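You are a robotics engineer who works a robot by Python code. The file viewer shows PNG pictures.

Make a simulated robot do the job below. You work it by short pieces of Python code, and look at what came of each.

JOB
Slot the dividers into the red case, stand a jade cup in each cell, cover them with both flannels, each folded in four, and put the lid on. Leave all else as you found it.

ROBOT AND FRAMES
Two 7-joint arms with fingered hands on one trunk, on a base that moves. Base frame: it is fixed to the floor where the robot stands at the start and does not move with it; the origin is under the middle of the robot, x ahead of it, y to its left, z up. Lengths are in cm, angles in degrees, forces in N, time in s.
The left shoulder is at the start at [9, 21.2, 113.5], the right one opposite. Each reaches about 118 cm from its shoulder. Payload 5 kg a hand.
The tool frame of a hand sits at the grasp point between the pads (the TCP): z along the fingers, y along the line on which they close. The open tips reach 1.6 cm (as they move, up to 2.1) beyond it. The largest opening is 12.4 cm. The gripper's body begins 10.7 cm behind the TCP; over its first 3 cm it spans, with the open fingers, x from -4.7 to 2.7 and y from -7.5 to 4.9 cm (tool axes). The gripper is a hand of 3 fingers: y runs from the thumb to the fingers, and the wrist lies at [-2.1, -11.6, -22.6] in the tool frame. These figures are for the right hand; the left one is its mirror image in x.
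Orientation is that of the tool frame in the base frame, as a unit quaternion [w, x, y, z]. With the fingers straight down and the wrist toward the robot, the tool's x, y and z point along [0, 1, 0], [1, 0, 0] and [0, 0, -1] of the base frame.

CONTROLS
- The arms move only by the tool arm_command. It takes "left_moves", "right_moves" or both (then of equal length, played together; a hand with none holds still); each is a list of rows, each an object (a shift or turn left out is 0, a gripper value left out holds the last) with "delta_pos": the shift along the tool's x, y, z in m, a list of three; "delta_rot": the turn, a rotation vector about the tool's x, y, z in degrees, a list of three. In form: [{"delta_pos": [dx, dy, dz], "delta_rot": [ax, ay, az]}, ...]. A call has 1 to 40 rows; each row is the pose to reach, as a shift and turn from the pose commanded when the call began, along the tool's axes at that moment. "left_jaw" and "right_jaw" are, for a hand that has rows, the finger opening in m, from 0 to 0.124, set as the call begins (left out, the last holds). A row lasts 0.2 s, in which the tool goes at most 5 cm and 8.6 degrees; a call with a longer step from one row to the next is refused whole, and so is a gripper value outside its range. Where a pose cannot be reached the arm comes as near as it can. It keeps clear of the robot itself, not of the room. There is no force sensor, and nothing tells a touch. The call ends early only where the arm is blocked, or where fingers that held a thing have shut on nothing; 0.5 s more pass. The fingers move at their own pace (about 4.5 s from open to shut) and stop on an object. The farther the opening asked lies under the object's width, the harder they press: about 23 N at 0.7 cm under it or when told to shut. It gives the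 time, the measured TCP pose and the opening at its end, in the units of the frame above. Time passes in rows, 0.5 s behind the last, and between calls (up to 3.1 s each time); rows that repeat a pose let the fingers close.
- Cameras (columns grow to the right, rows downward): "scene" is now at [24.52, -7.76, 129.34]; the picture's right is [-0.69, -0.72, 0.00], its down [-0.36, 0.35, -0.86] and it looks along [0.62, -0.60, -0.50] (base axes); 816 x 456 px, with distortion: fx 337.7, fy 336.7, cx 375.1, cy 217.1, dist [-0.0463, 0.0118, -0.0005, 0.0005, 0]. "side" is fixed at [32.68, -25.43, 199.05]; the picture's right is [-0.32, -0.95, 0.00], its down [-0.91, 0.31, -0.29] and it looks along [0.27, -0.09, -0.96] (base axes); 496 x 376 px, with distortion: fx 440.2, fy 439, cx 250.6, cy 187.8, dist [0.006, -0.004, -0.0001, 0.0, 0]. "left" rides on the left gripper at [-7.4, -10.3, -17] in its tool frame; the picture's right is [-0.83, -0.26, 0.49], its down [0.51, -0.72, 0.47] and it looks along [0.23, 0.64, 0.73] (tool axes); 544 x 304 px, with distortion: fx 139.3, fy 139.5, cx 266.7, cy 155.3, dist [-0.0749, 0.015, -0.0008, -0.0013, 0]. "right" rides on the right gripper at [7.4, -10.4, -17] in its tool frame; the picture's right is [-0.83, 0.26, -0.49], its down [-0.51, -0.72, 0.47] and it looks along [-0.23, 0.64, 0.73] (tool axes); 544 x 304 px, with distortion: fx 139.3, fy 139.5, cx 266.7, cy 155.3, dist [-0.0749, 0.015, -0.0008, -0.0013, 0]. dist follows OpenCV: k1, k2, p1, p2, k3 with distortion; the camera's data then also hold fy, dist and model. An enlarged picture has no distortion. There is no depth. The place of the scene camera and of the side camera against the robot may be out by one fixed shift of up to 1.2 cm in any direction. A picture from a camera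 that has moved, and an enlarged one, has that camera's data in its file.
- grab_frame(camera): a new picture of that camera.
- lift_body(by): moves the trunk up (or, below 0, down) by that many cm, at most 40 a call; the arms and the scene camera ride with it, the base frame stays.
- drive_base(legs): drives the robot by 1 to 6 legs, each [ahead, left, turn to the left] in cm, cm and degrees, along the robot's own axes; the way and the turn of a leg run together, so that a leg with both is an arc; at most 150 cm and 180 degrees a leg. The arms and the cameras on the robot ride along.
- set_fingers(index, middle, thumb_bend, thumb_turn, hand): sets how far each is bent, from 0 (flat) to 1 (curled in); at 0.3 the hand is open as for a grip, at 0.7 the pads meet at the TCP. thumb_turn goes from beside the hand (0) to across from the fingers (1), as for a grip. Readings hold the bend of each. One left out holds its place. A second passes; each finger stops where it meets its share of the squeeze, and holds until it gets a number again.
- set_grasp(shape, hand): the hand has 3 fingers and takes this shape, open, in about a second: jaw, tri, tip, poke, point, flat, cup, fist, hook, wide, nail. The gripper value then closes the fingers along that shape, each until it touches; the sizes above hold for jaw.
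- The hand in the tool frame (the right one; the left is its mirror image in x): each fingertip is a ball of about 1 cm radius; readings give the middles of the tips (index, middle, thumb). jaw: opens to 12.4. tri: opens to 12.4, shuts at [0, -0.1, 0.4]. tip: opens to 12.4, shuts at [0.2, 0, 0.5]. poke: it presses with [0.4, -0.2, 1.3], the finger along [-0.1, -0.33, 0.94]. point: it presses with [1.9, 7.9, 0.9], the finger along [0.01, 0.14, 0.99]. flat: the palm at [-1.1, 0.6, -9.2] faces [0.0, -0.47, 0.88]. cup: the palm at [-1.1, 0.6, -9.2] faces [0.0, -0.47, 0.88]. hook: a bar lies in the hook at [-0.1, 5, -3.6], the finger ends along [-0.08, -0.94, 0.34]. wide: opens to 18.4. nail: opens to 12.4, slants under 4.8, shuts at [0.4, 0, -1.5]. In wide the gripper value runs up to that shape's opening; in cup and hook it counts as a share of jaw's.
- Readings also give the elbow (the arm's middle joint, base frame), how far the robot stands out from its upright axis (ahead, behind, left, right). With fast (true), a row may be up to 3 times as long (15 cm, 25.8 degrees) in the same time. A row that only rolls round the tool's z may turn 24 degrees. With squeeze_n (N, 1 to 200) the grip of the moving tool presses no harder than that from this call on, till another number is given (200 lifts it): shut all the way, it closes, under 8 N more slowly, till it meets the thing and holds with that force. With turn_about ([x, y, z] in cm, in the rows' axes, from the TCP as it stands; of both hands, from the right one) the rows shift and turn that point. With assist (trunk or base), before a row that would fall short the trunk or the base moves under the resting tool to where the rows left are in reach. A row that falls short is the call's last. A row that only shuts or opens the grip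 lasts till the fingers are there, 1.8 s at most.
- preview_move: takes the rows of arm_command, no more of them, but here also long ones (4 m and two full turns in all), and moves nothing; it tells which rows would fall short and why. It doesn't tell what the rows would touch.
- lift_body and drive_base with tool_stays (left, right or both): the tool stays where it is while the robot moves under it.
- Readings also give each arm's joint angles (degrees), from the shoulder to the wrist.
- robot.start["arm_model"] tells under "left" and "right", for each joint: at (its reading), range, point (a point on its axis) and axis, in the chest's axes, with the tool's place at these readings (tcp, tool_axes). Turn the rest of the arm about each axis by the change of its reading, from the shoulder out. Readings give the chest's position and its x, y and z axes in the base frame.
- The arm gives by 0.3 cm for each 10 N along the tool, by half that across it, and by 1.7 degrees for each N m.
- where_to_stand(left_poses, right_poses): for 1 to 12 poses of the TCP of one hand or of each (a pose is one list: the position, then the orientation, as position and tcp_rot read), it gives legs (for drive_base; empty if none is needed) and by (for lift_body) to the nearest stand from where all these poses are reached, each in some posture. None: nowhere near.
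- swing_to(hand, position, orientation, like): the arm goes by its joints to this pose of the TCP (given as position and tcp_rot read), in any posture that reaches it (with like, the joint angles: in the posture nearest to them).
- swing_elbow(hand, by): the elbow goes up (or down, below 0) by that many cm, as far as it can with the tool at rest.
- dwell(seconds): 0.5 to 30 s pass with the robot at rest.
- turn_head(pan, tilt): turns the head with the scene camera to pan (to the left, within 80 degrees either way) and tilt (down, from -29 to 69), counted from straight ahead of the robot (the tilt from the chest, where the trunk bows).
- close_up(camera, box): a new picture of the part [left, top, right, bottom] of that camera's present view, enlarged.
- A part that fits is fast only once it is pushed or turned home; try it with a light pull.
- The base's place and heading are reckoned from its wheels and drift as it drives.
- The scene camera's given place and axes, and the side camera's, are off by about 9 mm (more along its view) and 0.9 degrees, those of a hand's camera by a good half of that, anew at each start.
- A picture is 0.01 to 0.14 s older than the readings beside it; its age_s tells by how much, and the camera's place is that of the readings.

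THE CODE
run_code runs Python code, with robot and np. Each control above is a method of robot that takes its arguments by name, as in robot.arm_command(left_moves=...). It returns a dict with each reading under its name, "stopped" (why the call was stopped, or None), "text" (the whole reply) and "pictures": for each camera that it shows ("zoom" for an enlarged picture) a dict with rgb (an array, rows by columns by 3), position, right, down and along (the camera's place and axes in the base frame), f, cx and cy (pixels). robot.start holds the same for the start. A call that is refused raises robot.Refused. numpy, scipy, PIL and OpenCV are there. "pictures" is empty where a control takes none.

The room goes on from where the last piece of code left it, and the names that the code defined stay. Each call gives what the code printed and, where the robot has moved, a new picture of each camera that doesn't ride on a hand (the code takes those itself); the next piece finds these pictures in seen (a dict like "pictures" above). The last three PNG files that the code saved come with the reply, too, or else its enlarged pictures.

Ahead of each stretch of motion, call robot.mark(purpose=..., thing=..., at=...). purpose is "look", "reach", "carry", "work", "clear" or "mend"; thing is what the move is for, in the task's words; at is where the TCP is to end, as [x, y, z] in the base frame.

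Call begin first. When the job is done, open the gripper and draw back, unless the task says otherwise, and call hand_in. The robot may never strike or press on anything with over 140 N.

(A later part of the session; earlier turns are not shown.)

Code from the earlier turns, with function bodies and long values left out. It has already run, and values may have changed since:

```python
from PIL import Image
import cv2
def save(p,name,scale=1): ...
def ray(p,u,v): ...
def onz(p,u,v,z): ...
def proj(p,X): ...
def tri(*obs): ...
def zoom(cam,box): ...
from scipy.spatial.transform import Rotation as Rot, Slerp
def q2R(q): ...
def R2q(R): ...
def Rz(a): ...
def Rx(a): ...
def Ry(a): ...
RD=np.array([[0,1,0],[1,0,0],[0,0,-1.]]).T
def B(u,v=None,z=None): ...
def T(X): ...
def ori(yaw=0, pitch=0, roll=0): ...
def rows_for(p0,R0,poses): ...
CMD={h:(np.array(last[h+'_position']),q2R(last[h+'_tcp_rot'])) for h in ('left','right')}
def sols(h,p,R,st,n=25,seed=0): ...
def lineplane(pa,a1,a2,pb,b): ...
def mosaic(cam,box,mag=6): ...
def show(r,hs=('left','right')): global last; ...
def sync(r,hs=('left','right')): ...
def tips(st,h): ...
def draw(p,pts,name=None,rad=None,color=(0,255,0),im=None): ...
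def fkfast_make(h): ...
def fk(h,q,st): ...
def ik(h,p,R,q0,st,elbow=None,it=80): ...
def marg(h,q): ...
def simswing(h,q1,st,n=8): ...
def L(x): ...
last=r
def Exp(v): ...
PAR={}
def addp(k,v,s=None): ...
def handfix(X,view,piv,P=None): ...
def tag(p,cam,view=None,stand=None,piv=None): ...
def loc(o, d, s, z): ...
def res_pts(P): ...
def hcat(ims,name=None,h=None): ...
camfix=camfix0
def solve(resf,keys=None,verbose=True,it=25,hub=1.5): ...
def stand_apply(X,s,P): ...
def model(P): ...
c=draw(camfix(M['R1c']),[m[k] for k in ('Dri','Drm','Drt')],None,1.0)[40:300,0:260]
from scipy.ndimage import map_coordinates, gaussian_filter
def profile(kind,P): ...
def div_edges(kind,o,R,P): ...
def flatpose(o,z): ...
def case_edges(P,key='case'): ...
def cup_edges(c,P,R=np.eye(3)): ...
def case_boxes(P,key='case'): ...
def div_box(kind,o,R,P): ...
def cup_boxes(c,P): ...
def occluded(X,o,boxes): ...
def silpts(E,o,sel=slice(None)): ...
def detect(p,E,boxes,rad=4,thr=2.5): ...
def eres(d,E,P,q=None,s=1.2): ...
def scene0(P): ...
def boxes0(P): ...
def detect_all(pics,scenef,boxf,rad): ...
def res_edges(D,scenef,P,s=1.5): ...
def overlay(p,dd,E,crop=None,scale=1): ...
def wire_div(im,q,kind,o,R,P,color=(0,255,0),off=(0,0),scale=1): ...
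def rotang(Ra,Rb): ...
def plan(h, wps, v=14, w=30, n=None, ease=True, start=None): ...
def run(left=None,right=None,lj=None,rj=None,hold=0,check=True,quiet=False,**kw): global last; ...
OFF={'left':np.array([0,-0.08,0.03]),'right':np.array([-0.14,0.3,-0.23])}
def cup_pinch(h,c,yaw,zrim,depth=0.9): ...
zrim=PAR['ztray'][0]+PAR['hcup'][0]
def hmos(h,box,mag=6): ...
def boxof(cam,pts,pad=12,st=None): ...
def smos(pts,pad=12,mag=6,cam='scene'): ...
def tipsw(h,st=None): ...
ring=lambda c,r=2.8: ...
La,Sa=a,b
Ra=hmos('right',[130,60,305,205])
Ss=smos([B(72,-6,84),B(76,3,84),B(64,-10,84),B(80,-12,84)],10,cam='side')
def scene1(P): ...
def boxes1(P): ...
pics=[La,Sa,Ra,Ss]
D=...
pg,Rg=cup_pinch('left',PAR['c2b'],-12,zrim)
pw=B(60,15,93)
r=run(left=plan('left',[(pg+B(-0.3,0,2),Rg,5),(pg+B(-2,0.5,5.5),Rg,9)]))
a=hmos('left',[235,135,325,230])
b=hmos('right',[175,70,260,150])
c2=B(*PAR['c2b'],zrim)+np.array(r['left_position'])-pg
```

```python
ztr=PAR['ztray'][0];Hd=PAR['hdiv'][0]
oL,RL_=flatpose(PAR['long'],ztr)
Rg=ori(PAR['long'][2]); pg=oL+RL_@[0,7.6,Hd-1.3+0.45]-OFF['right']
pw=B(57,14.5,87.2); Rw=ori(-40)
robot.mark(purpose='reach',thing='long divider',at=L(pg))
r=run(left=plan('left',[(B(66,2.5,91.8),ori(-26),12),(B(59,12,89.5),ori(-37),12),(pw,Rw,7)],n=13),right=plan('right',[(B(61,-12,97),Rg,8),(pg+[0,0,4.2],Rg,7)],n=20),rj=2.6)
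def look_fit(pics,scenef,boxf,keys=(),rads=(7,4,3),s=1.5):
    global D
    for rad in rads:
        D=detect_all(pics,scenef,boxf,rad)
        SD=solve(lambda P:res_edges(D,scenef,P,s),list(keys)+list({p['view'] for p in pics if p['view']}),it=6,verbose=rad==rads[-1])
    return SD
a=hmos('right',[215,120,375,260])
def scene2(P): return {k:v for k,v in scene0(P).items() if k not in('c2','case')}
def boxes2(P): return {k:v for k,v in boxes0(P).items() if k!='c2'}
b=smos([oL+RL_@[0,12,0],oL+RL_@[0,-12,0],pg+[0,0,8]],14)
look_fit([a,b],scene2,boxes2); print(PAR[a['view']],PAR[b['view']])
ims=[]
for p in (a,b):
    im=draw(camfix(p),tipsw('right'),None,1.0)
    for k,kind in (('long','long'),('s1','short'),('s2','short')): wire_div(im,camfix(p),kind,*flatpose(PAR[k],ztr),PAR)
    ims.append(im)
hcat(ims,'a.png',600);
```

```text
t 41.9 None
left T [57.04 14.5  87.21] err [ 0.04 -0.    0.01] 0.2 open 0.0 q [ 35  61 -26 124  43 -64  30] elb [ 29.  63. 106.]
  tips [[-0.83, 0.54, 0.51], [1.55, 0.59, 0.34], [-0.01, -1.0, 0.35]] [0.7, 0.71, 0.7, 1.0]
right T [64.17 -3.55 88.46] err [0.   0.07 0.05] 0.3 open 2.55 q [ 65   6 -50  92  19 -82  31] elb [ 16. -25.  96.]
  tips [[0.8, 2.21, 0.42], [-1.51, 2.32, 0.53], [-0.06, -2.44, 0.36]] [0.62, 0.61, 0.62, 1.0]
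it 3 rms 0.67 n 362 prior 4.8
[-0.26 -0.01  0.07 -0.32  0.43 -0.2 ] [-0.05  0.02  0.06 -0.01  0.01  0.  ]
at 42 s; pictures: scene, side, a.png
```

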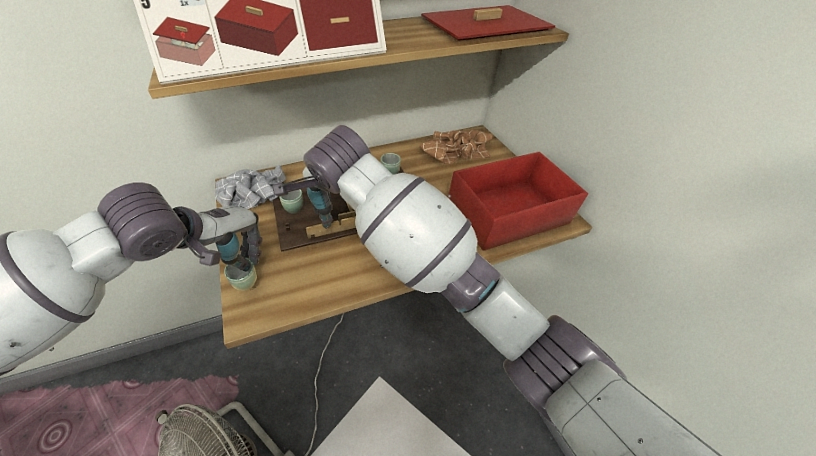

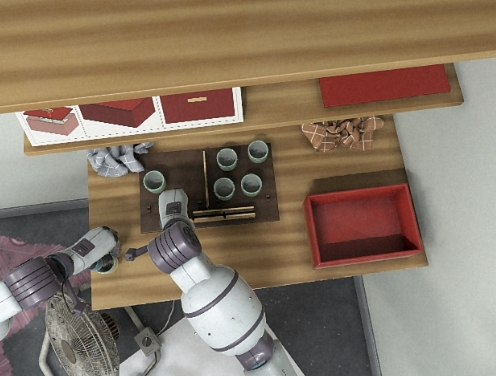

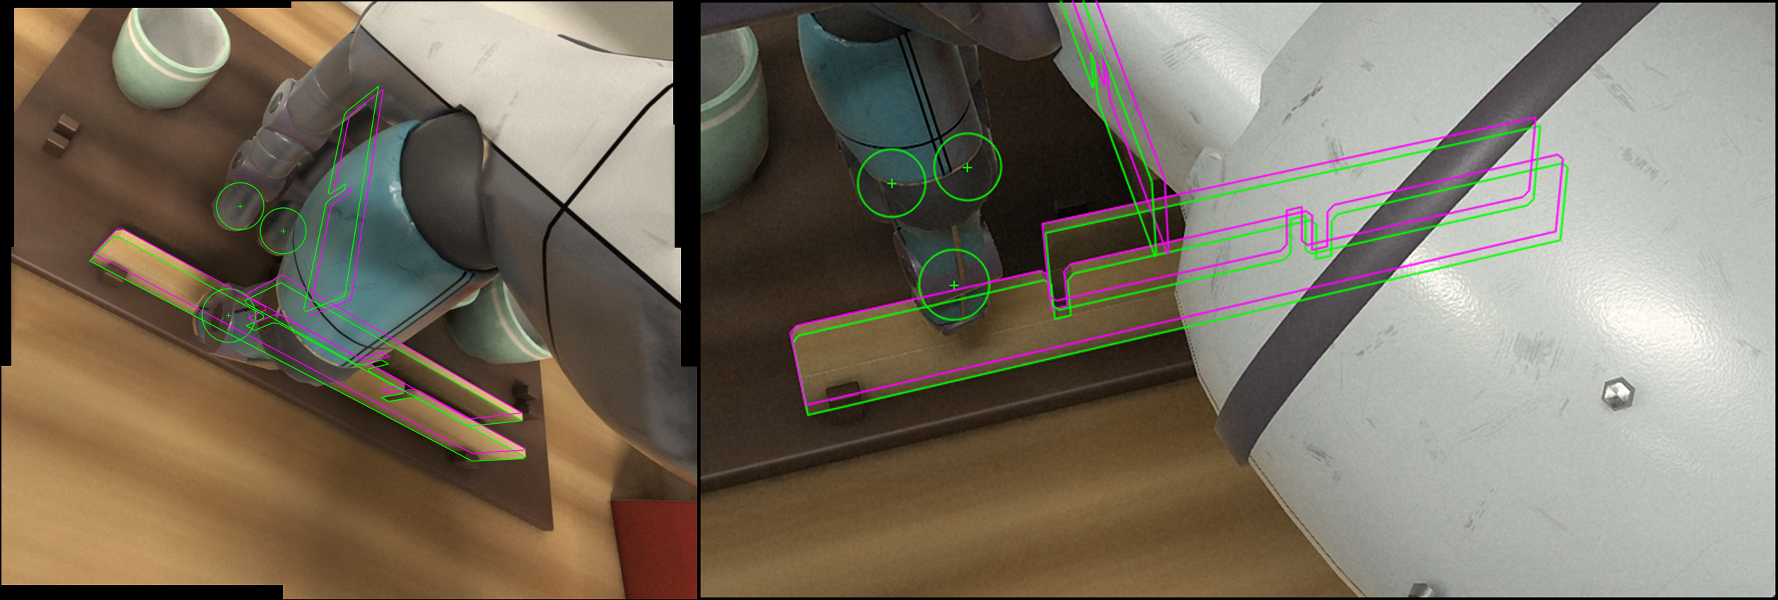

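```python
OFF['right']=PAR[a['view']][3:].copy()
pg=oL+RL_@[0,7.6,Hd-1.3+0.45]-OFF['right']+Rg[:,1]*0.1
r=run(right=plan('right',[(pg,Rg,6)]),quiet=True)
r=run(right=[CMD['right']],rj=0,check=False,squeeze_n=14)
a=hmos('right',[215,130,385,280])
look_fit([a],scene2,boxes2); print(PAR[a['view']])
im=draw(camfix(a),tipsw('right'),None,1.0)
for k,kind in (('long','long'),('s1','short'),('s2','short')): wire_div(im,camfix(a),kind,*flatpose(PAR[k],ztr),PAR)
Image.fromarray(im).save('a.png')
```

```text
t 45.0 None
right T [64.41 -3.63 84.24] err [-0.06  0.09  0.06] 0.3 open 0.0 q [ 62   6 -51  89  18 -78  30] elb [ 15. -25.  95.]
  tips [[0.87, 0.95, 0.49], [-1.63, 0.98, 0.4], [0.06, -0.97, 0.45]] [0.7, 0.7, 0.7, 1.0]
it 4 rms 0.81 n 151 prior 3.0
[-0.08  0.33 -0.01 -0.36  0.4  -0.22]
at 45 s; pictures: scene, side, a.png
```

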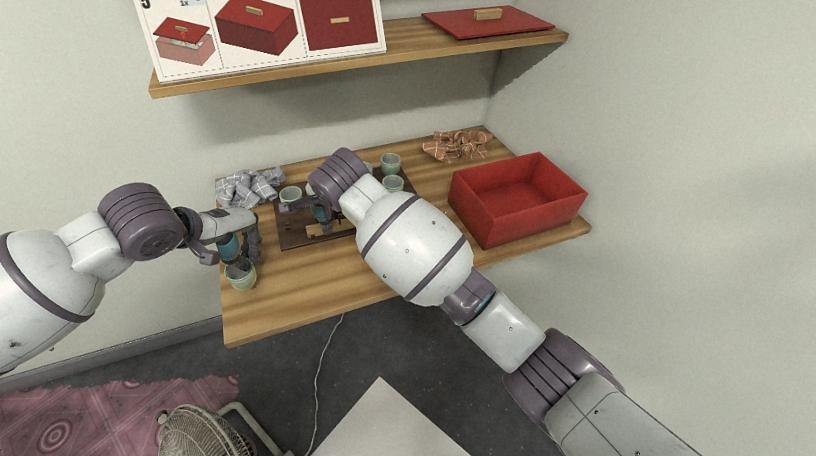

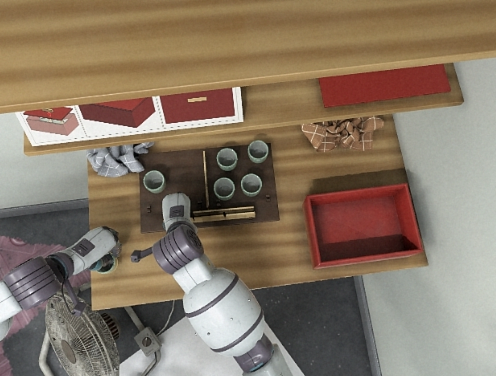

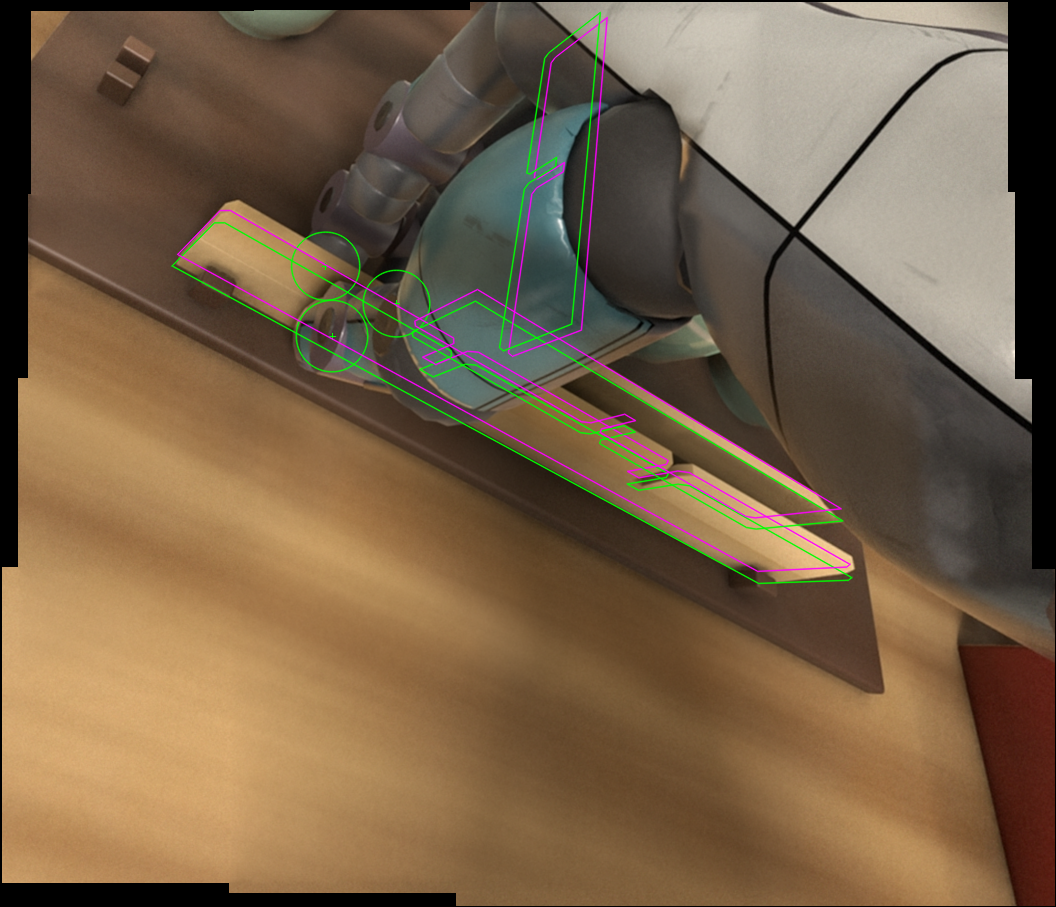

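```python
robot.mark(purpose='carry',thing='long divider',at=L(B(56.1,-42.3,84)))
r=run(right=plan('right',[(pg+B(0,0,1.5),Rg,4),(pg+B(-1.5,0,4.5),Rg,7),(pg+B(-5,-3,9),Rg,10)]))
def toolpose(h,st=None):
    st=st or last; return np.array(st[h+'_position'],float),q2R(st[h+'_tcp_rot'])
def truetool(p,h,P):
    pt,Rt=toolpose(h,p['st']); d=P[p['view']]; return pt+d[3:],Exp(d[:3])@Rt
def held(P,key,pt,Rt):
    d=P[key]; return pt+Rt@d[3:], Rt@Exp(d[:3])@RD.T
a=hmos('right',[215,130,385,290])
addp('gL',[0,0,0,-7.6,0,2.7],None)
o_,R_=held(PAR,'gL',*truetool(a,'right',PAR))
im=wire_div(a['rgb'].copy(),camfix(a),'long',o_,R_,PAR); Image.fromarray(im).save('a.png')
```

```text
t 47.6 None
right T [59.4  -6.65 93.31] err [-0.07  0.07  0.13] 0.5 open 0.0 q [ 64  11 -47 103  22 -89  31] elb [ 14. -29.  96.]
  tips [[0.8, 0.98, 0.51], [-1.63, 0.98, 0.4], [-0.01, -0.9, 0.48]] [0.7, 0.7, 0.7, 1.0]
at 48 s; pictures: scene, side, a.png
```

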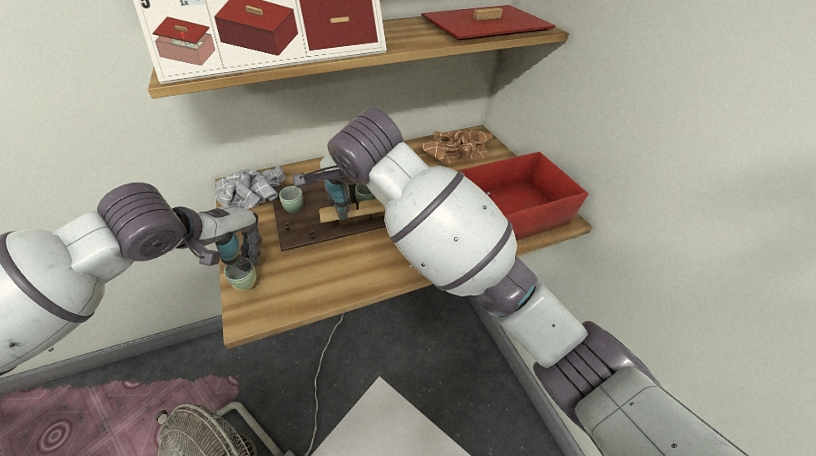

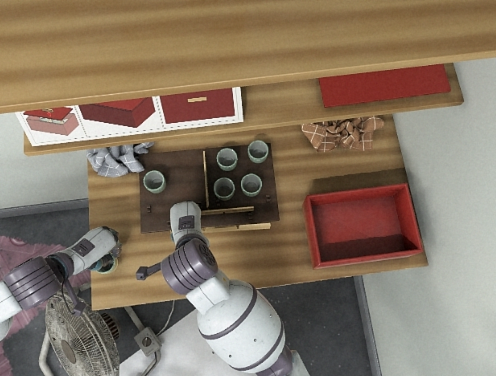

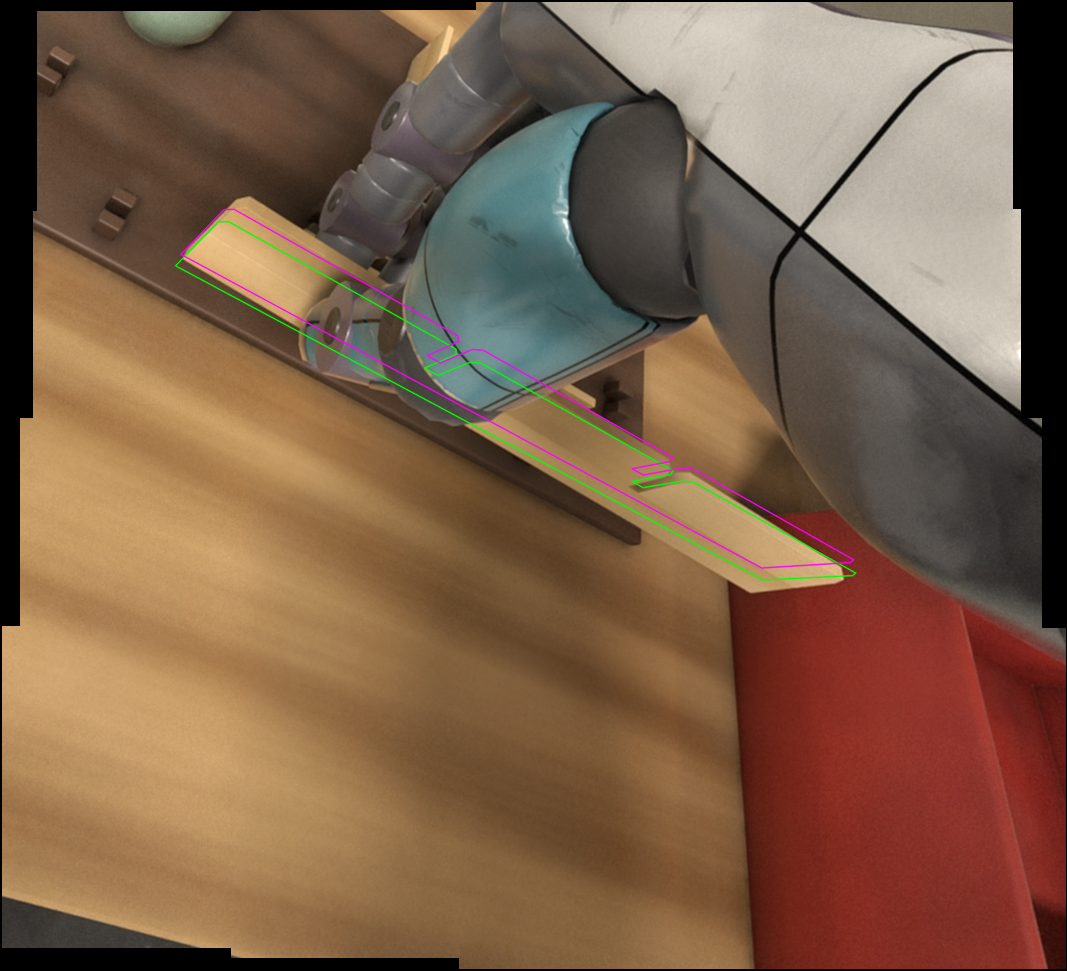

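```python
HM=np.array([(300,300),(330,275),(315,240),(320,185),(370,120),(420,60),(480,0),(1400,-200),(1500,900),(1067,680),(930,590),(850,535),(770,440),(700,335),(600,385),(490,435),(420,420),(330,390),(295,350)],float)
HMn=(HM-[a['cx'],a['cy']])/a['f']
from matplotlib.path import Path as MPath
detect0=detect
def detect(p,E,boxes,rad=4,thr=2.5):
    d=detect0(p,E,boxes,rad,thr)
    if len(d['I'])==0: return d
    keep=np.ones(len(d['I']),bool)
    if p['cam']=='right' and not p.get('nomask'): keep&=~MPath(HMn*p['f']+[p['cx'],p['cy']]).contains_points(d['uv'])
    ok=np.zeros(len(keep),bool)
    for s in (-2.5,2.5):
        g=d['uv']+s*d['n']; c=np.stack([map_coordinates(p['_g'][...,k],[g[:,1],g[:,0]],order=1) for k in range(3)],1); R_,G_,B_=c.T
        if E['kind'] in('long','short'): ok|=(R_>G_)&(G_>0.68*R_)&(B_<0.8*R_)&(B_<0.92*G_)
        elif E['kind'] in('case','lid'): ok|=(R_>1.4*G_)&(R_>1.4*B_)
        else: ok|=(G_>R_*1.02)
    keep&=ok
    return dict(p=p,I=d['I'][keep],uv=d['uv'][keep],n=d['n'][keep])
def lpts(P):
    a_=P['Ll'][0]/2;H=P['hdiv'][0];t=P['tdiv'][0]/2;n,nw,nd=P['notch']
    return dict(BL=(-t,a_,0),TL=(-t,a_-.2,H),BR=(-t,-a_,0),UR=(-t,-a_,H-.25),n2l=(-t,-n+nw,nd),n2r=(-t,-n-nw,nd))
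def fitpicks(p,posef,keys,picks,s=2):
    X=np.array([x for x,_ in picks],float);U=np.array([u for _,u in picks],float)
    def f(P):
        o,R=posef(P); return ((proj(camfix(p,P),X@R.T+o)-U)/s).ravel()
    return solve(f,keys)
lp=lpts(PAR); aH=a
posef=lambda P:held(P,'gL',*truetool(aH,'right',P))
fitpicks(a,posef,['gL'],[(lp['BL'],(184,258)),(lp['TL'],(240,207)),(lp['BR'],(751,592)),(lp['UR'],(843,582)),(lp['n2l'],(634,486)),(lp['n2r'],(642,491))]); print(PAR['gL'])
o_,R_=posef(PAR); ends=[o_+R_@[0,s*12.3,z] for s in(-1,1) for z in (0,3.5)]
b=smos(ends,10); c=smos(ends,10,cam='side'); d_=hmos('left',boxof('left',ends+[B(64,-14,83),B(80,-26,86)],12))
def sceneH(P):
    E={k:v for k,v in scene0(P).items() if k not in('c2','long')}; E['long']=div_edges('long',*posef(P),P); return E
def boxesH(P):
    Bx={k:v for k,v in boxes0(P).items() if k!='c2'}; Bx['long']=[div_box('long',*posef(P),P)]; return Bx
look_fit([a,b,c,d_],sceneH,boxesH,['gL'],rads=(5,4,3)); print(PAR['gL'],PAR[a['view']],PAR[d_['view']],[len(dd['long']['I']) for p,dd in D])
ims=[wire_div(p['rgb'].copy(),camfix(p),'long',*posef(PAR),PAR) for p in (a,b,c,d_)]
hcat([ims[0][150:650,130:900],ims[1]],'a.png',450);hcat(ims[2:],'b.png',500);
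```

```text
Traceback (most recent call last):
  File "code43", line 4, in <module>
    from matplotlib.path import Path as MPath
ModuleNotFoundError: No module named 'matplotlib'
at 48 s; pictures: none, as the robot has not moved
```

```python
def inpoly(poly,uv): return np.array([cv2.pointPolygonTest(poly.astype(np.float32),(float(u),float(v)),False)>0 for u,v in uv])
detect0=detect
def detect(p,E,boxes,rad=4,thr=2.5):
    d=detect0(p,E,boxes,rad,thr)
    if len(d['I'])==0: return d
    keep=np.ones(len(d['I']),bool)
    if p['cam']=='right' and not p.get('nomask'): keep&=~inpoly(HMn*p['f']+[p['cx'],p['cy']],d['uv'])
    ok=np.zeros(len(keep),bool)
    for s in (-2.5,2.5):
        g=d['uv']+s*d['n']; c=np.stack([map_coordinates(p['_g'][...,k],[g[:,1],g[:,0]],order=1) for k in range(3)],1); R_,G_,B_=c.T
        if E['kind'] in('long','short'): ok|=(R_>G_)&(G_>0.68*R_)&(B_<0.8*R_)&(B_<0.92*G_)
        elif E['kind'] in('case','lid'): ok|=(R_>1.4*G_)&(R_>1.4*B_)
        else: ok|=(G_>R_*1.02)
    keep&=ok
    return dict(p=p,I=d['I'][keep],uv=d['uv'][keep],n=d['n'][keep])
def lpts(P):
    a_=P['Ll'][0]/2;H=P['hdiv'][0];t=P['tdiv'][0]/2;n,nw,nd=P['notch']
    return dict(BL=(-t,a_,0),TL=(-t,a_-.2,H),BR=(-t,-a_,0),UR=(-t,-a_,H-.25),n2l=(-t,-n+nw,nd),n2r=(-t,-n-nw,nd))
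def fitpicks(p,posef,keys,picks,s=2):
    X=np.array([x for x,_ in picks],float);U=np.array([u for _,u in picks],float)
    def f(P):
        o,R=posef(P); return ((proj(camfix(p,P),X@R.T+o)-U)/s).ravel()
    return solve(f,keys)
lp=lpts(PAR); aH=a
posef=lambda P:held(P,'gL',*truetool(aH,'right',P))
fitpicks(a,posef,['gL'],[(lp['BL'],(184,258)),(lp['TL'],(240,207)),(lp['BR'],(751,592)),(lp['UR'],(843,582)),(lp['n2l'],(634,486)),(lp['n2r'],(642,491))]); print(PAR['gL'])
o_,R_=posef(PAR); ends=[o_+R_@[0,s*12.3,z] for s in(-1,1) for z in (0,3.5)]
b=smos(ends,10); c=smos(ends,10,cam='side'); d_=hmos('left',boxof('left',ends+[B(64,-14,83),B(80,-26,86)],12))
def sceneH(P):
    E={k:v for k,v in scene0(P).items() if k not in('c2','long')}; E['long']=div_edges('long',*posef(P),P); return E
def boxesH(P):
    Bx={k:v for k,v in boxes0(P).items() if k!='c2'}; Bx['long']=[div_box('long',*posef(P),P)]; return Bx
look_fit([a,b,c,d_],sceneH,boxesH,['gL'],rads=(5,4,3)); print(PAR['gL'],PAR[a['view']],PAR[d_['view']],[len(dd['long']['I']) for p,dd in D])
ims=[wire_div(p['rgb'].copy(),camfix(p),'long',*posef(PAR),PAR) for p in (a,b,c,d_)]
hcat([ims[0][150:650,130:900],ims[1]],'a.png',450);hcat(ims[2:],'b.png',500);
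```

```text
it 6 rms 0.86 n 12 prior 0.0
[ 3.67  2.12  0.93 -7.58 -0.17  2.63]
it 3 rms 0.55 n 529 prior 4.3
[ 4.82  1.69  1.45 -7.61 -0.14  2.84] [ 0.01  0.03  0.02 -0.25  0.38 -0.26] [-0.18  0.06 -0.05  0.11 -0.23 -0.23] [92, 48, 84, 72]
at 48 s; pictures: a.png, b.png
```

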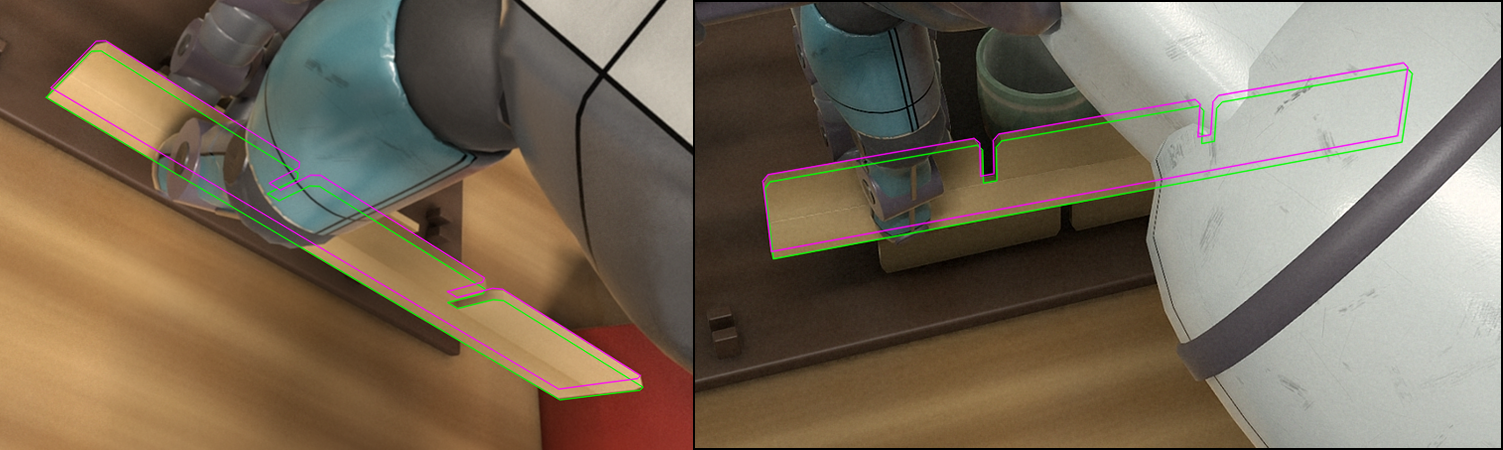

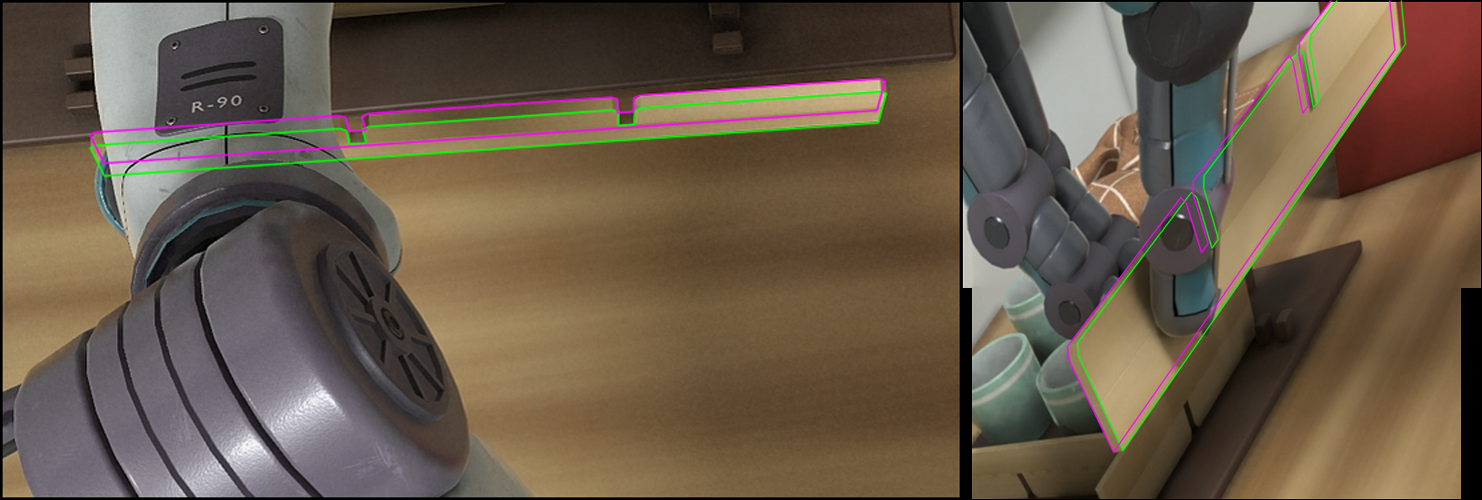

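```python
OFF['right']=PAR[aH['view']][3:].copy(); ROFF={'right':Exp(PAR[aH['view']][:3]),'left':np.eye(3)}
def tool_for(key,o,R,h='right'):
    d=PAR[key]; Rt=R@RD@Exp(d[:3]).T; pt=o-Rt@d[3:]
    return pt-OFF[h],ROFF[h].T@Rt
oc,Rc=flatpose(PAR['case'],PAR['z0'][0]); zf=PAR['z0'][0]+PAR['cdim'][4]; zr=PAR['z0'][0]+PAR['cdim'][2]
def cpose(d,s,z,yaw=0):
    oc,Rc=flatpose(PAR['case'],z); return oc+Rc@[d,s,0],Rc@Rz(yaw)
ph,Rh=tool_for('gL',*cpose(0,0,zr+1.5,13))
print(T(ph),zf,zr)
r=run(right=plan('right',[(B(58,-13,96.8),None,16),(B(55.2,-32,97),Rh,18),(ph,Rh,12)]))
def meas_held(kind,key,box,scenef,boxf,extra=(),rads=(6,4,3),keys=()):
    global aH,posef
    aH=hmos('right',box); posef=lambda P:held(P,key,*truetool(aH,'right',P))
    pics=[aH]+[f() for f in extra]
    def sf(P):
        E=scenef(P); E['held']=div_edges(kind,*posef(P),P); return E
    def bf(P):
        Bx=boxf(P); Bx['held']=[div_box(kind,*posef(P),P)]; return Bx
    SD=look_fit(pics,sf,bf,[key]+list(keys),rads=rads)
    o,R=posef(PAR); oc,Rc=flatpose(PAR['case'],zf)
    print('grip',PAR[key],'view',PAR[aH['view']],[{k:len(d['I']) for k,d in dd.items()} for p,dd in D])
    print('in case',Rc.T@(o-oc),'rot',Rot.from_matrix(Rc.T@R).as_euler('ZYX',degrees=True),'sd',SD[key],SD[aH['view']])
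    return pics,sf
def wire_case(im,q,P=None,color=(0,255,255)):
    P=P or PAR;o,R=flatpose(P['case'],P['z0'][0]);W,Lc,Hc,tw,tf=P['cdim']
    for w,l,z in ((W/2,Lc/2,Hc),(W/2-tw,Lc/2-tw,Hc),(W/2-tw,Lc/2-tw,tf),(W/2,Lc/2,0)):
        c=np.array([(w,l,z),(w,-l,z),(-w,-l,z),(-w,l,z),(w,l,z)])@R.T+o
        for i in range(4):
            X=np.linspace(c[i],c[i+1],20); X=X[(X-q['position'])@q['along']>3]
            if len(X)>1: cv2.polylines(im,[np.round(proj(q,X)*16).astype(np.int32)],False,color,1,cv2.LINE_AA,4)
    return im
casepts=[flatpose(PAR['case'],z)[0]+Rc@[a_*9,b_*13.2,0] for a_ in(-1,1) for b_ in(-1,1) for z in (80.4,93)]
sceneC=lambda P:{'case':case_edges(P)}; boxesC=lambda P:{'case':case_boxes(P)}
pics,sf=meas_held('long','gL',[180,100,400,304],sceneC,boxesC,[lambda:smos(casepts,5),lambda:smos(casepts,5,cam='side')],rads=(9,6,4,3))
ims=[wire_case(wire_div(p['rgb'].copy(),camfix(p),'long',*posef(PAR),PAR),camfix(p)) for p in pics]
hcat(ims[:1],'a.png',800);hcat(ims[1:],'b.png',550);
```

```text
[ 54.4  -42.75  95.34] 81.25155387416417 90.97516718083799
t 51.0 None
right T [ 54.43 -42.71  95.34] err [ 0.03  0.04 -0.  ] 0.3 open 0.0 q [ 63  37 -28  92  59 -71 -14] elb [  0. -45. 102.]
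  tips [[0.8, 0.98, 0.51], [-1.53, 0.93, 0.51], [-0.01, -0.9, 0.48]] [0.7, 0.7, 0.7, 1.0]
it 3 rms 0.39 n 415 prior 6.9
grip [ 4.92  1.98  1.58 -7.62 -0.28  2.79] view [ 0.48  0.14  0.04 -0.18  0.32 -0.35] [{'case': 70, 'held': 80}, {'case': 86, 'held': 74}, {'case': 67, 'held': 38}]
in case [-0.02 -0.02 11.08] rot [12.88  0.05  0.97] sd [0.26 0.12 0.07 0.02 0.02 0.03] [0.09 0.07 0.05 0.02 0.01 0.03]
at 51 s; pictures: scene, side, a.png, b.png
```

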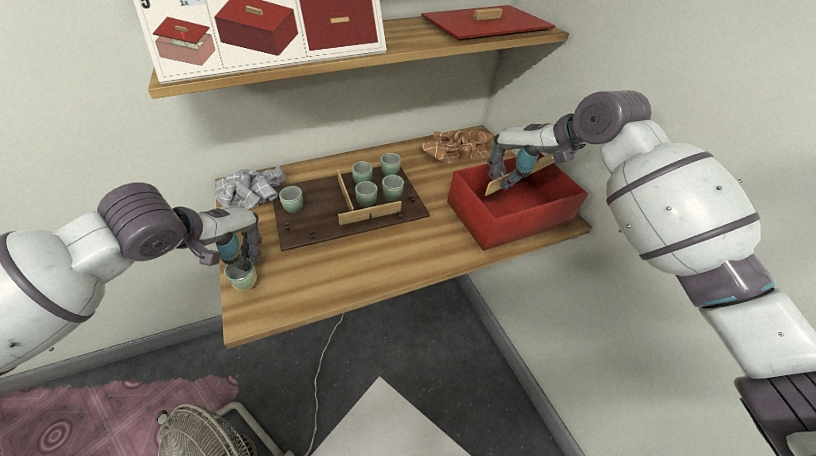

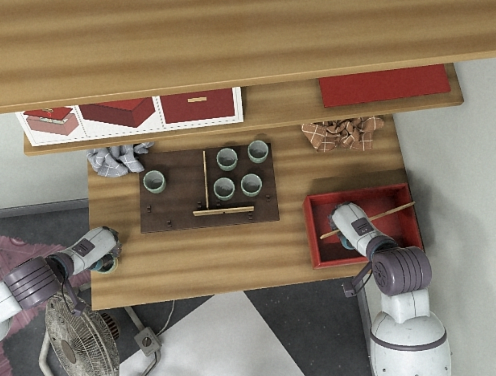

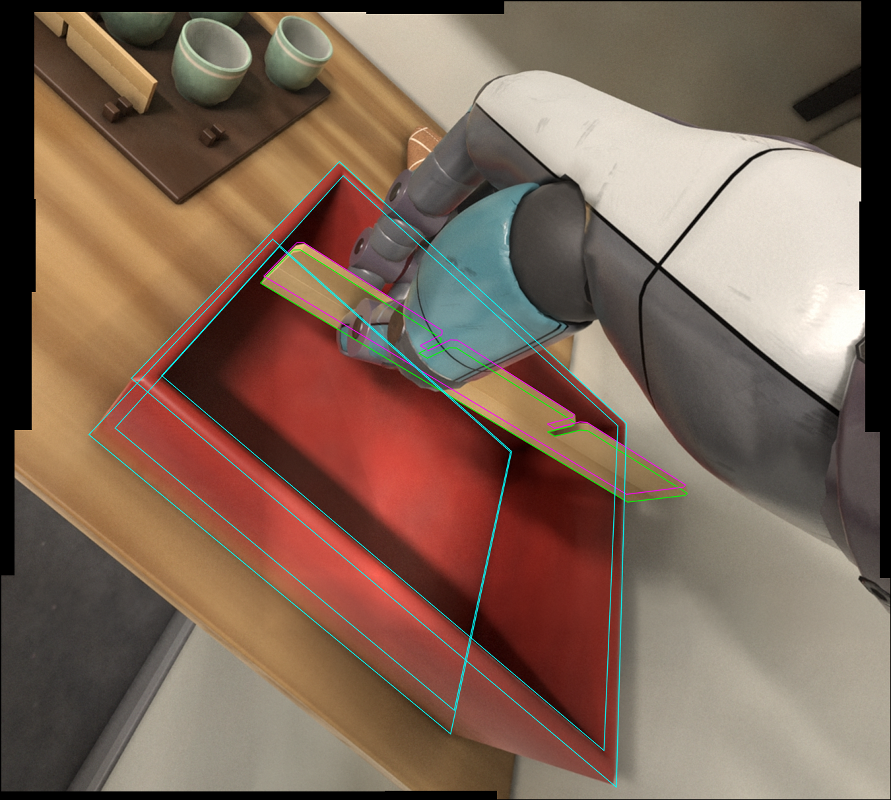

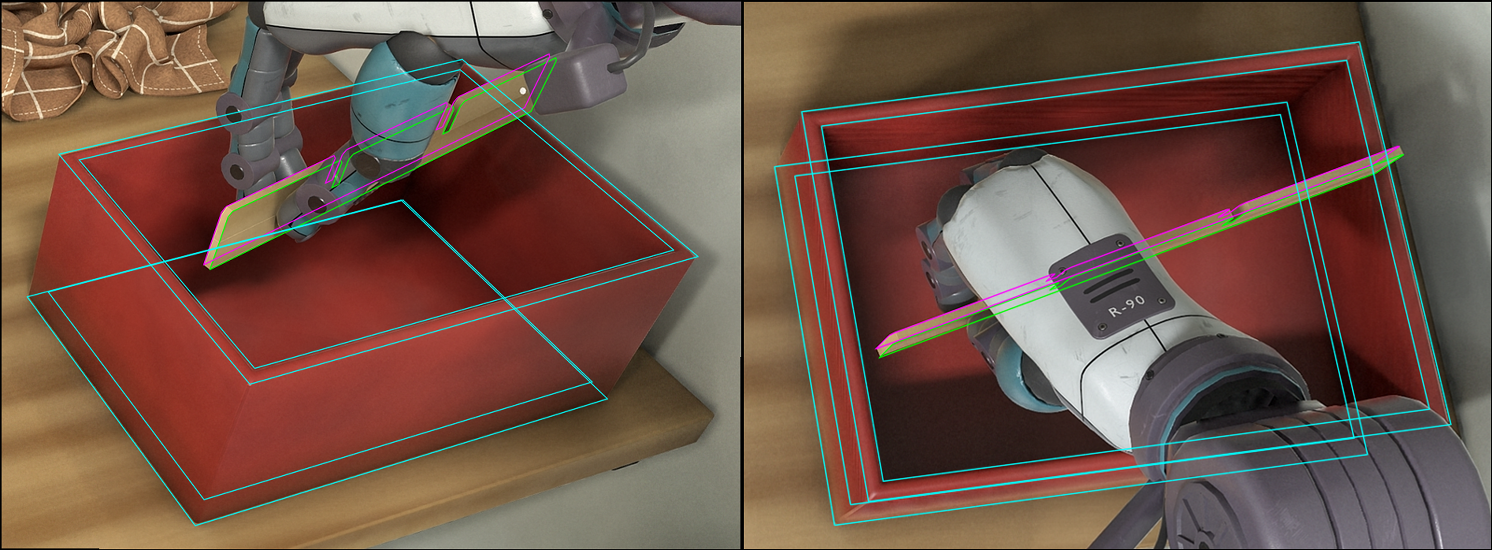

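```python
def upd(h='right'):
    # true-minus-commanded offsets from the last hand picture
    pt,Rt=truetool(aH,h,PAR); OFF[h]=pt-CMD[h][0]; ROFF[h]=Rt@CMD[h][1].T
upd()
r=run(right=plan('right',[tool_for('gL',*cpose(0,0,zr-1.8,13))+(6,),tool_for('gL',*cpose(0,0,zf+3.2,3))+(7,),tool_for('gL',*cpose(0,0,zf+0.8,0))+(5,)],w=15))
pics,sf=meas_held('long','gL',[150,70,420,304],sceneC,boxesC,[lambda:smos(casepts,5),lambda:smos(casepts,5,cam='side')],rads=(7,4,3))
ims=[wire_case(wire_div(p['rgb'].copy(),camfix(p),'long',*posef(PAR),PAR),camfix(p)) for p in pics]
hcat(ims[:1],'a.png',700);hcat(ims[1:],'b.png',450);
```

```text
t 53.6 None
right T [ 56.12 -42.37  84.93] err [-0.01  0.09 -0.  ] 0.4 open 0.0 q [ 56  33 -30  90  43 -63  -2] elb [ -1. -42.  97.]
  tips [[0.8, 0.98, 0.51], [-1.56, 0.91, 0.56], [-0.05, -0.96, 0.34]] [0.7, 0.7, 0.7, 1.0]
it 5 rms 0.6 n 302 prior 1.8
grip [ 5.61  3.03  1.19 -7.89 -0.39  2.8 ] view [ 0.21  0.08  0.11 -0.17  0.36 -0.41] [{'case': 41, 'held': 54}, {'case': 64, 'held': 23}, {'case': 73, 'held': 47}]
in case [-0.09 -0.19  0.76] rot [0.76 0.44 0.81] sd [0.42 0.17 0.1  0.05 0.03 0.03] [0.06 0.08 0.05 0.02 0.02 0.03]
at 54 s; pictures: scene, side, a.png, b.png
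```

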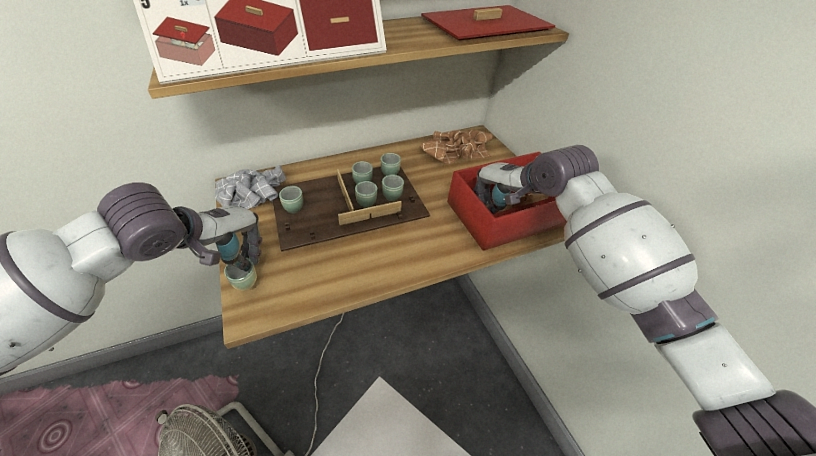

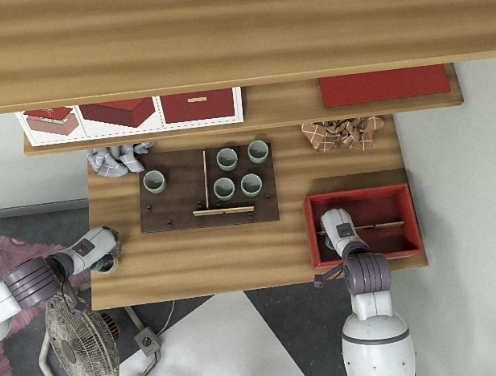

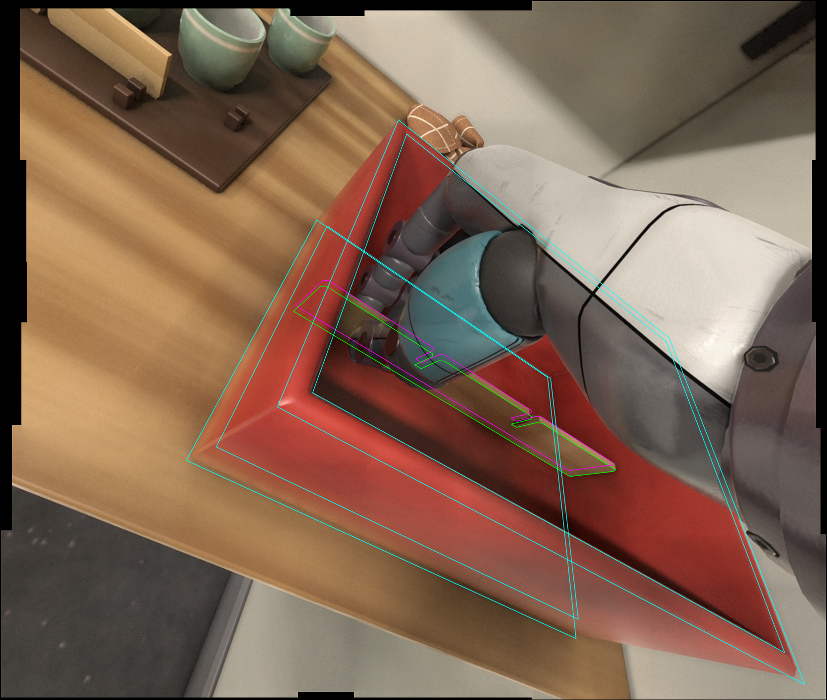

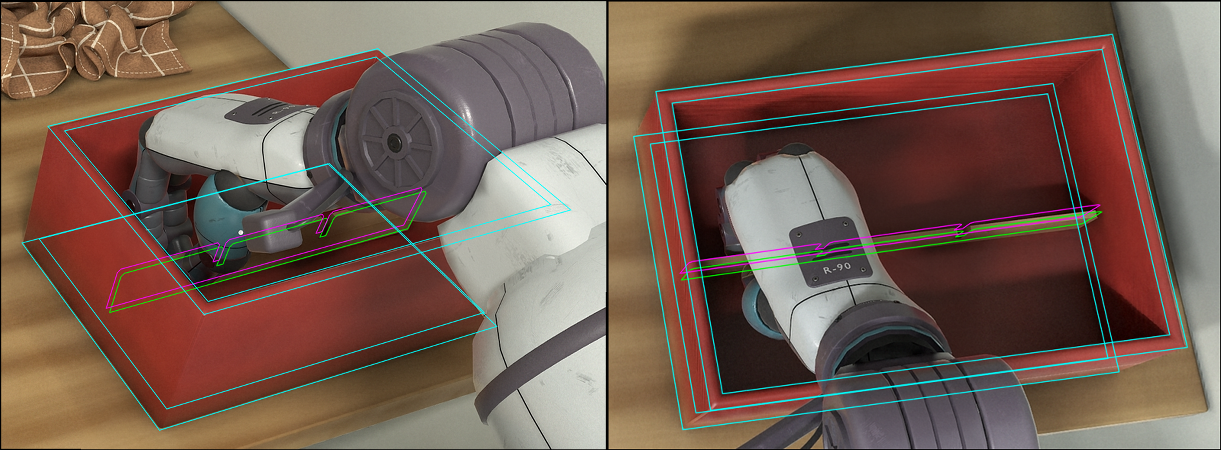

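```python
case0=PAR['case'].copy()
for rad in (5,3):
    SD=look_fit(pics,sf,lambda P:{'case':case_boxes(P),'held':[div_box('long',*posef(P),P)]},['gL','case'],rads=(rad,))
print(PAR['case']-case0,PAR['gL'],PAR[aH['view']])
o,R=posef(PAR); oc,Rc=flatpose(PAR['case'],zf); print(Rc.T@(o-oc),Rot.from_matrix(Rc.T@R).as_euler('ZYX',degrees=True))
def bright(im,g=1.0): return np.clip(255*(im/255.)**g,0,255).astype(np.uint8)
E=sf(PAR)
def cropbox(p,pts,pad=30):
    uv=np.atleast_2d(proj(camfix(p),pts));H,W=p['rgb'].shape[:2]
    return (int(max(0,uv[:,0].min()-pad)),int(max(0,uv[:,1].min()-pad)),int(min(W,uv[:,0].max()+pad)),int(min(H,uv[:,1].max()+pad)))
ends=[o+R@[0,s*12.3,z] for s in(-1,1) for z in (0,3.5)]
Image.fromarray(bright(overlay(*D[0],E,cropbox(pics[0],ends),2),0.7)).save('a.png')
Image.fromarray(bright(overlay(*D[2],E,cropbox(pics[2],ends,60),2),0.7)).save('b.png')
```

```text
it 5 rms 0.79 n 320 prior 2.5
it 4 rms 0.48 n 308 prior 4.4
[0.   0.01 0.05] [ 5.19  2.41  1.71 -7.66 -0.38  2.76] [ 0.26  0.3  -0.03 -0.22  0.38 -0.41]
[-0.17  0.04  0.79] [0.03 0.23 0.22]
at 54 s; pictures: a.png, b.png
```

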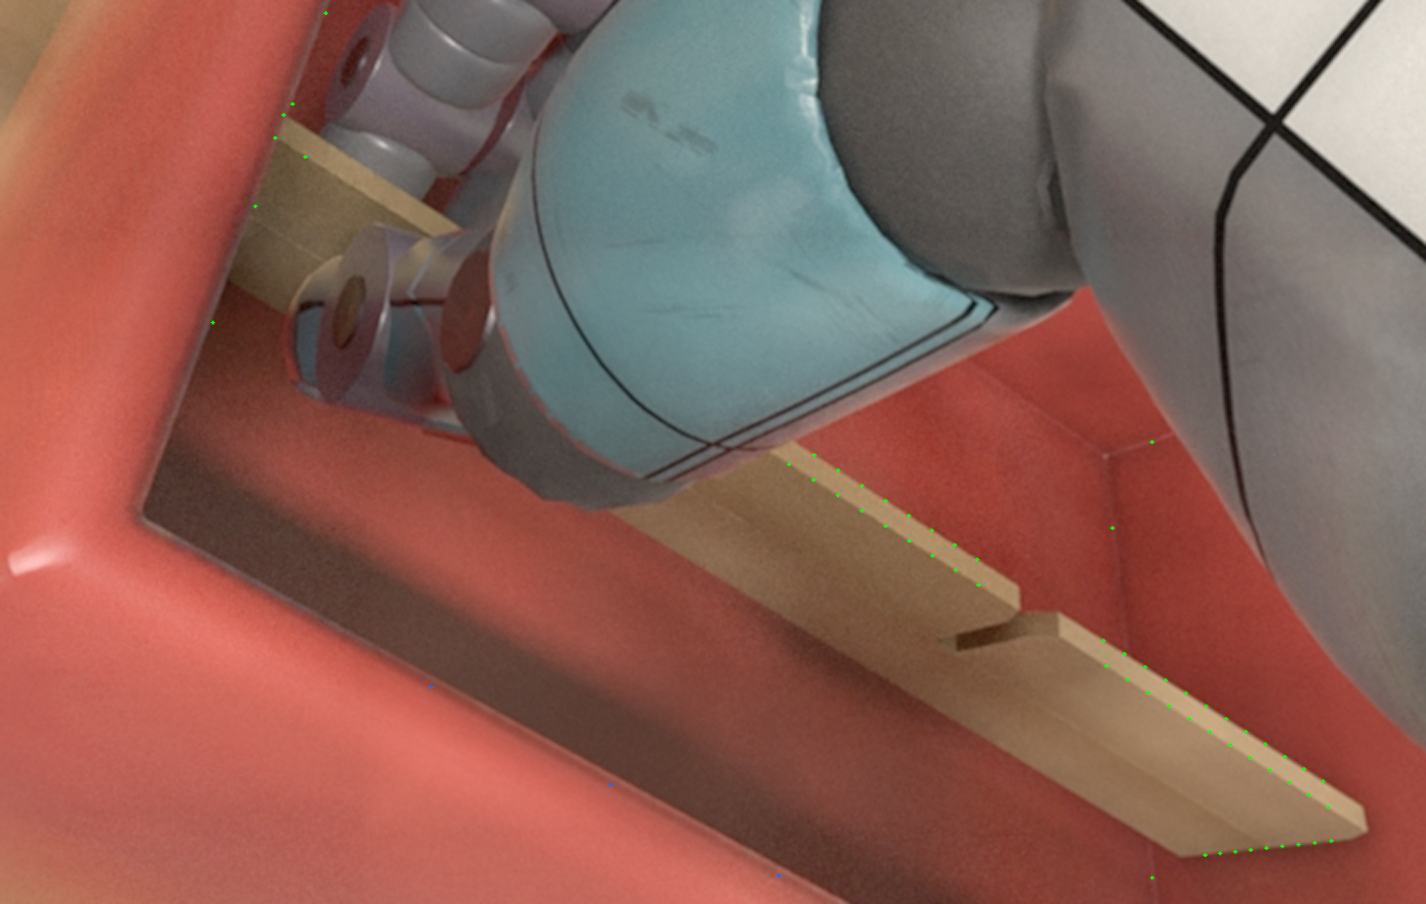

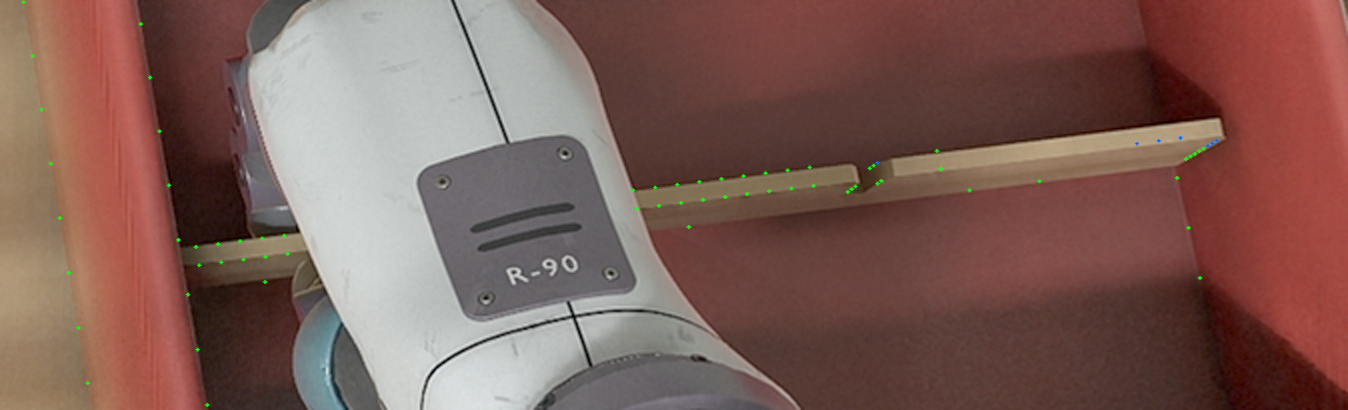

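```python
def detect(p,E,boxes,rad=4,thr=2.0):
    d=detect0(p,E,boxes,rad,thr)
    if len(d['I'])==0: return d
    keep=np.ones(len(d['I']),bool)
    if p['cam']=='right' and not p.get('nomask'): keep&=~inpoly(HMn*p['f']+[p['cx'],p['cy']],d['uv'])
    ok=np.zeros(len(keep),bool)
    for s in (-2.5,2.5):
        g=d['uv']+s*d['n']; c=np.stack([map_coordinates(p['_g'][...,k],[g[:,1],g[:,0]],order=1) for k in range(3)],1); R_,G_,B_=c.T
        if E['kind'] in('long','short'): ok|=(R_>G_)&(G_>0.5*R_)&(B_<0.75*R_)&(B_<0.82*G_)
        elif E['kind'] in('case','lid'): ok|=(R_>1.4*G_)&(R_>1.4*B_)
        else: ok|=(G_>R_*1.02)
    keep&=ok
    return dict(p=p,I=d['I'][keep],uv=d['uv'][keep],n=d['n'][keep])
PAR['case']=case0.copy()
bf=lambda P:{'case':case_boxes(P),'held':[div_box('long',*posef(P),P)]}
SD=look_fit(pics,sf,bf,['gL'],rads=(5,4,3,3))
print(PAR['gL'],PAR[aH['view']],[{k:len(d['I']) for k,d in dd.items()} for p,dd in D])
o,R=posef(PAR); oc,Rc=flatpose(PAR['case'],zf); print(Rc.T@(o-oc),Rot.from_matrix(Rc.T@R).as_euler('ZYX',degrees=True))
def wirecrop(p,items,pts,scale=2,pad=30,g=0.7):
    x0,y0,x1,y1=cropbox(p,pts,pad); im=bright(cv2.resize(p['rgb'][y0:y1,x0:x1],None,fx=scale,fy=scale,interpolation=cv2.INTER_CUBIC),g)
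    for kind,o,R in items: wire_div(im,camfix(p),kind,o,R,PAR,off=(x0,y0),scale=scale)
    return im
Image.fromarray(wirecrop(pics[2],[('long',o,R)],ends)).save('b.png')
```

```text
it 3 rms 0.31 n 381 prior 4.1
it 3 rms 0.31 n 380 prior 4.2
[ 4.78  2.02  2.06 -7.65 -0.31  2.83] [ 0.28  0.23  0.03 -0.29  0.4  -0.39] [{'case': 56, 'held': 73}, {'case': 64, 'held': 33}, {'case': 73, 'held': 81}]
[-0.15  0.07  0.75] [-0.22 -0.25 -0.11]
at 54 s; pictures: b.png
```

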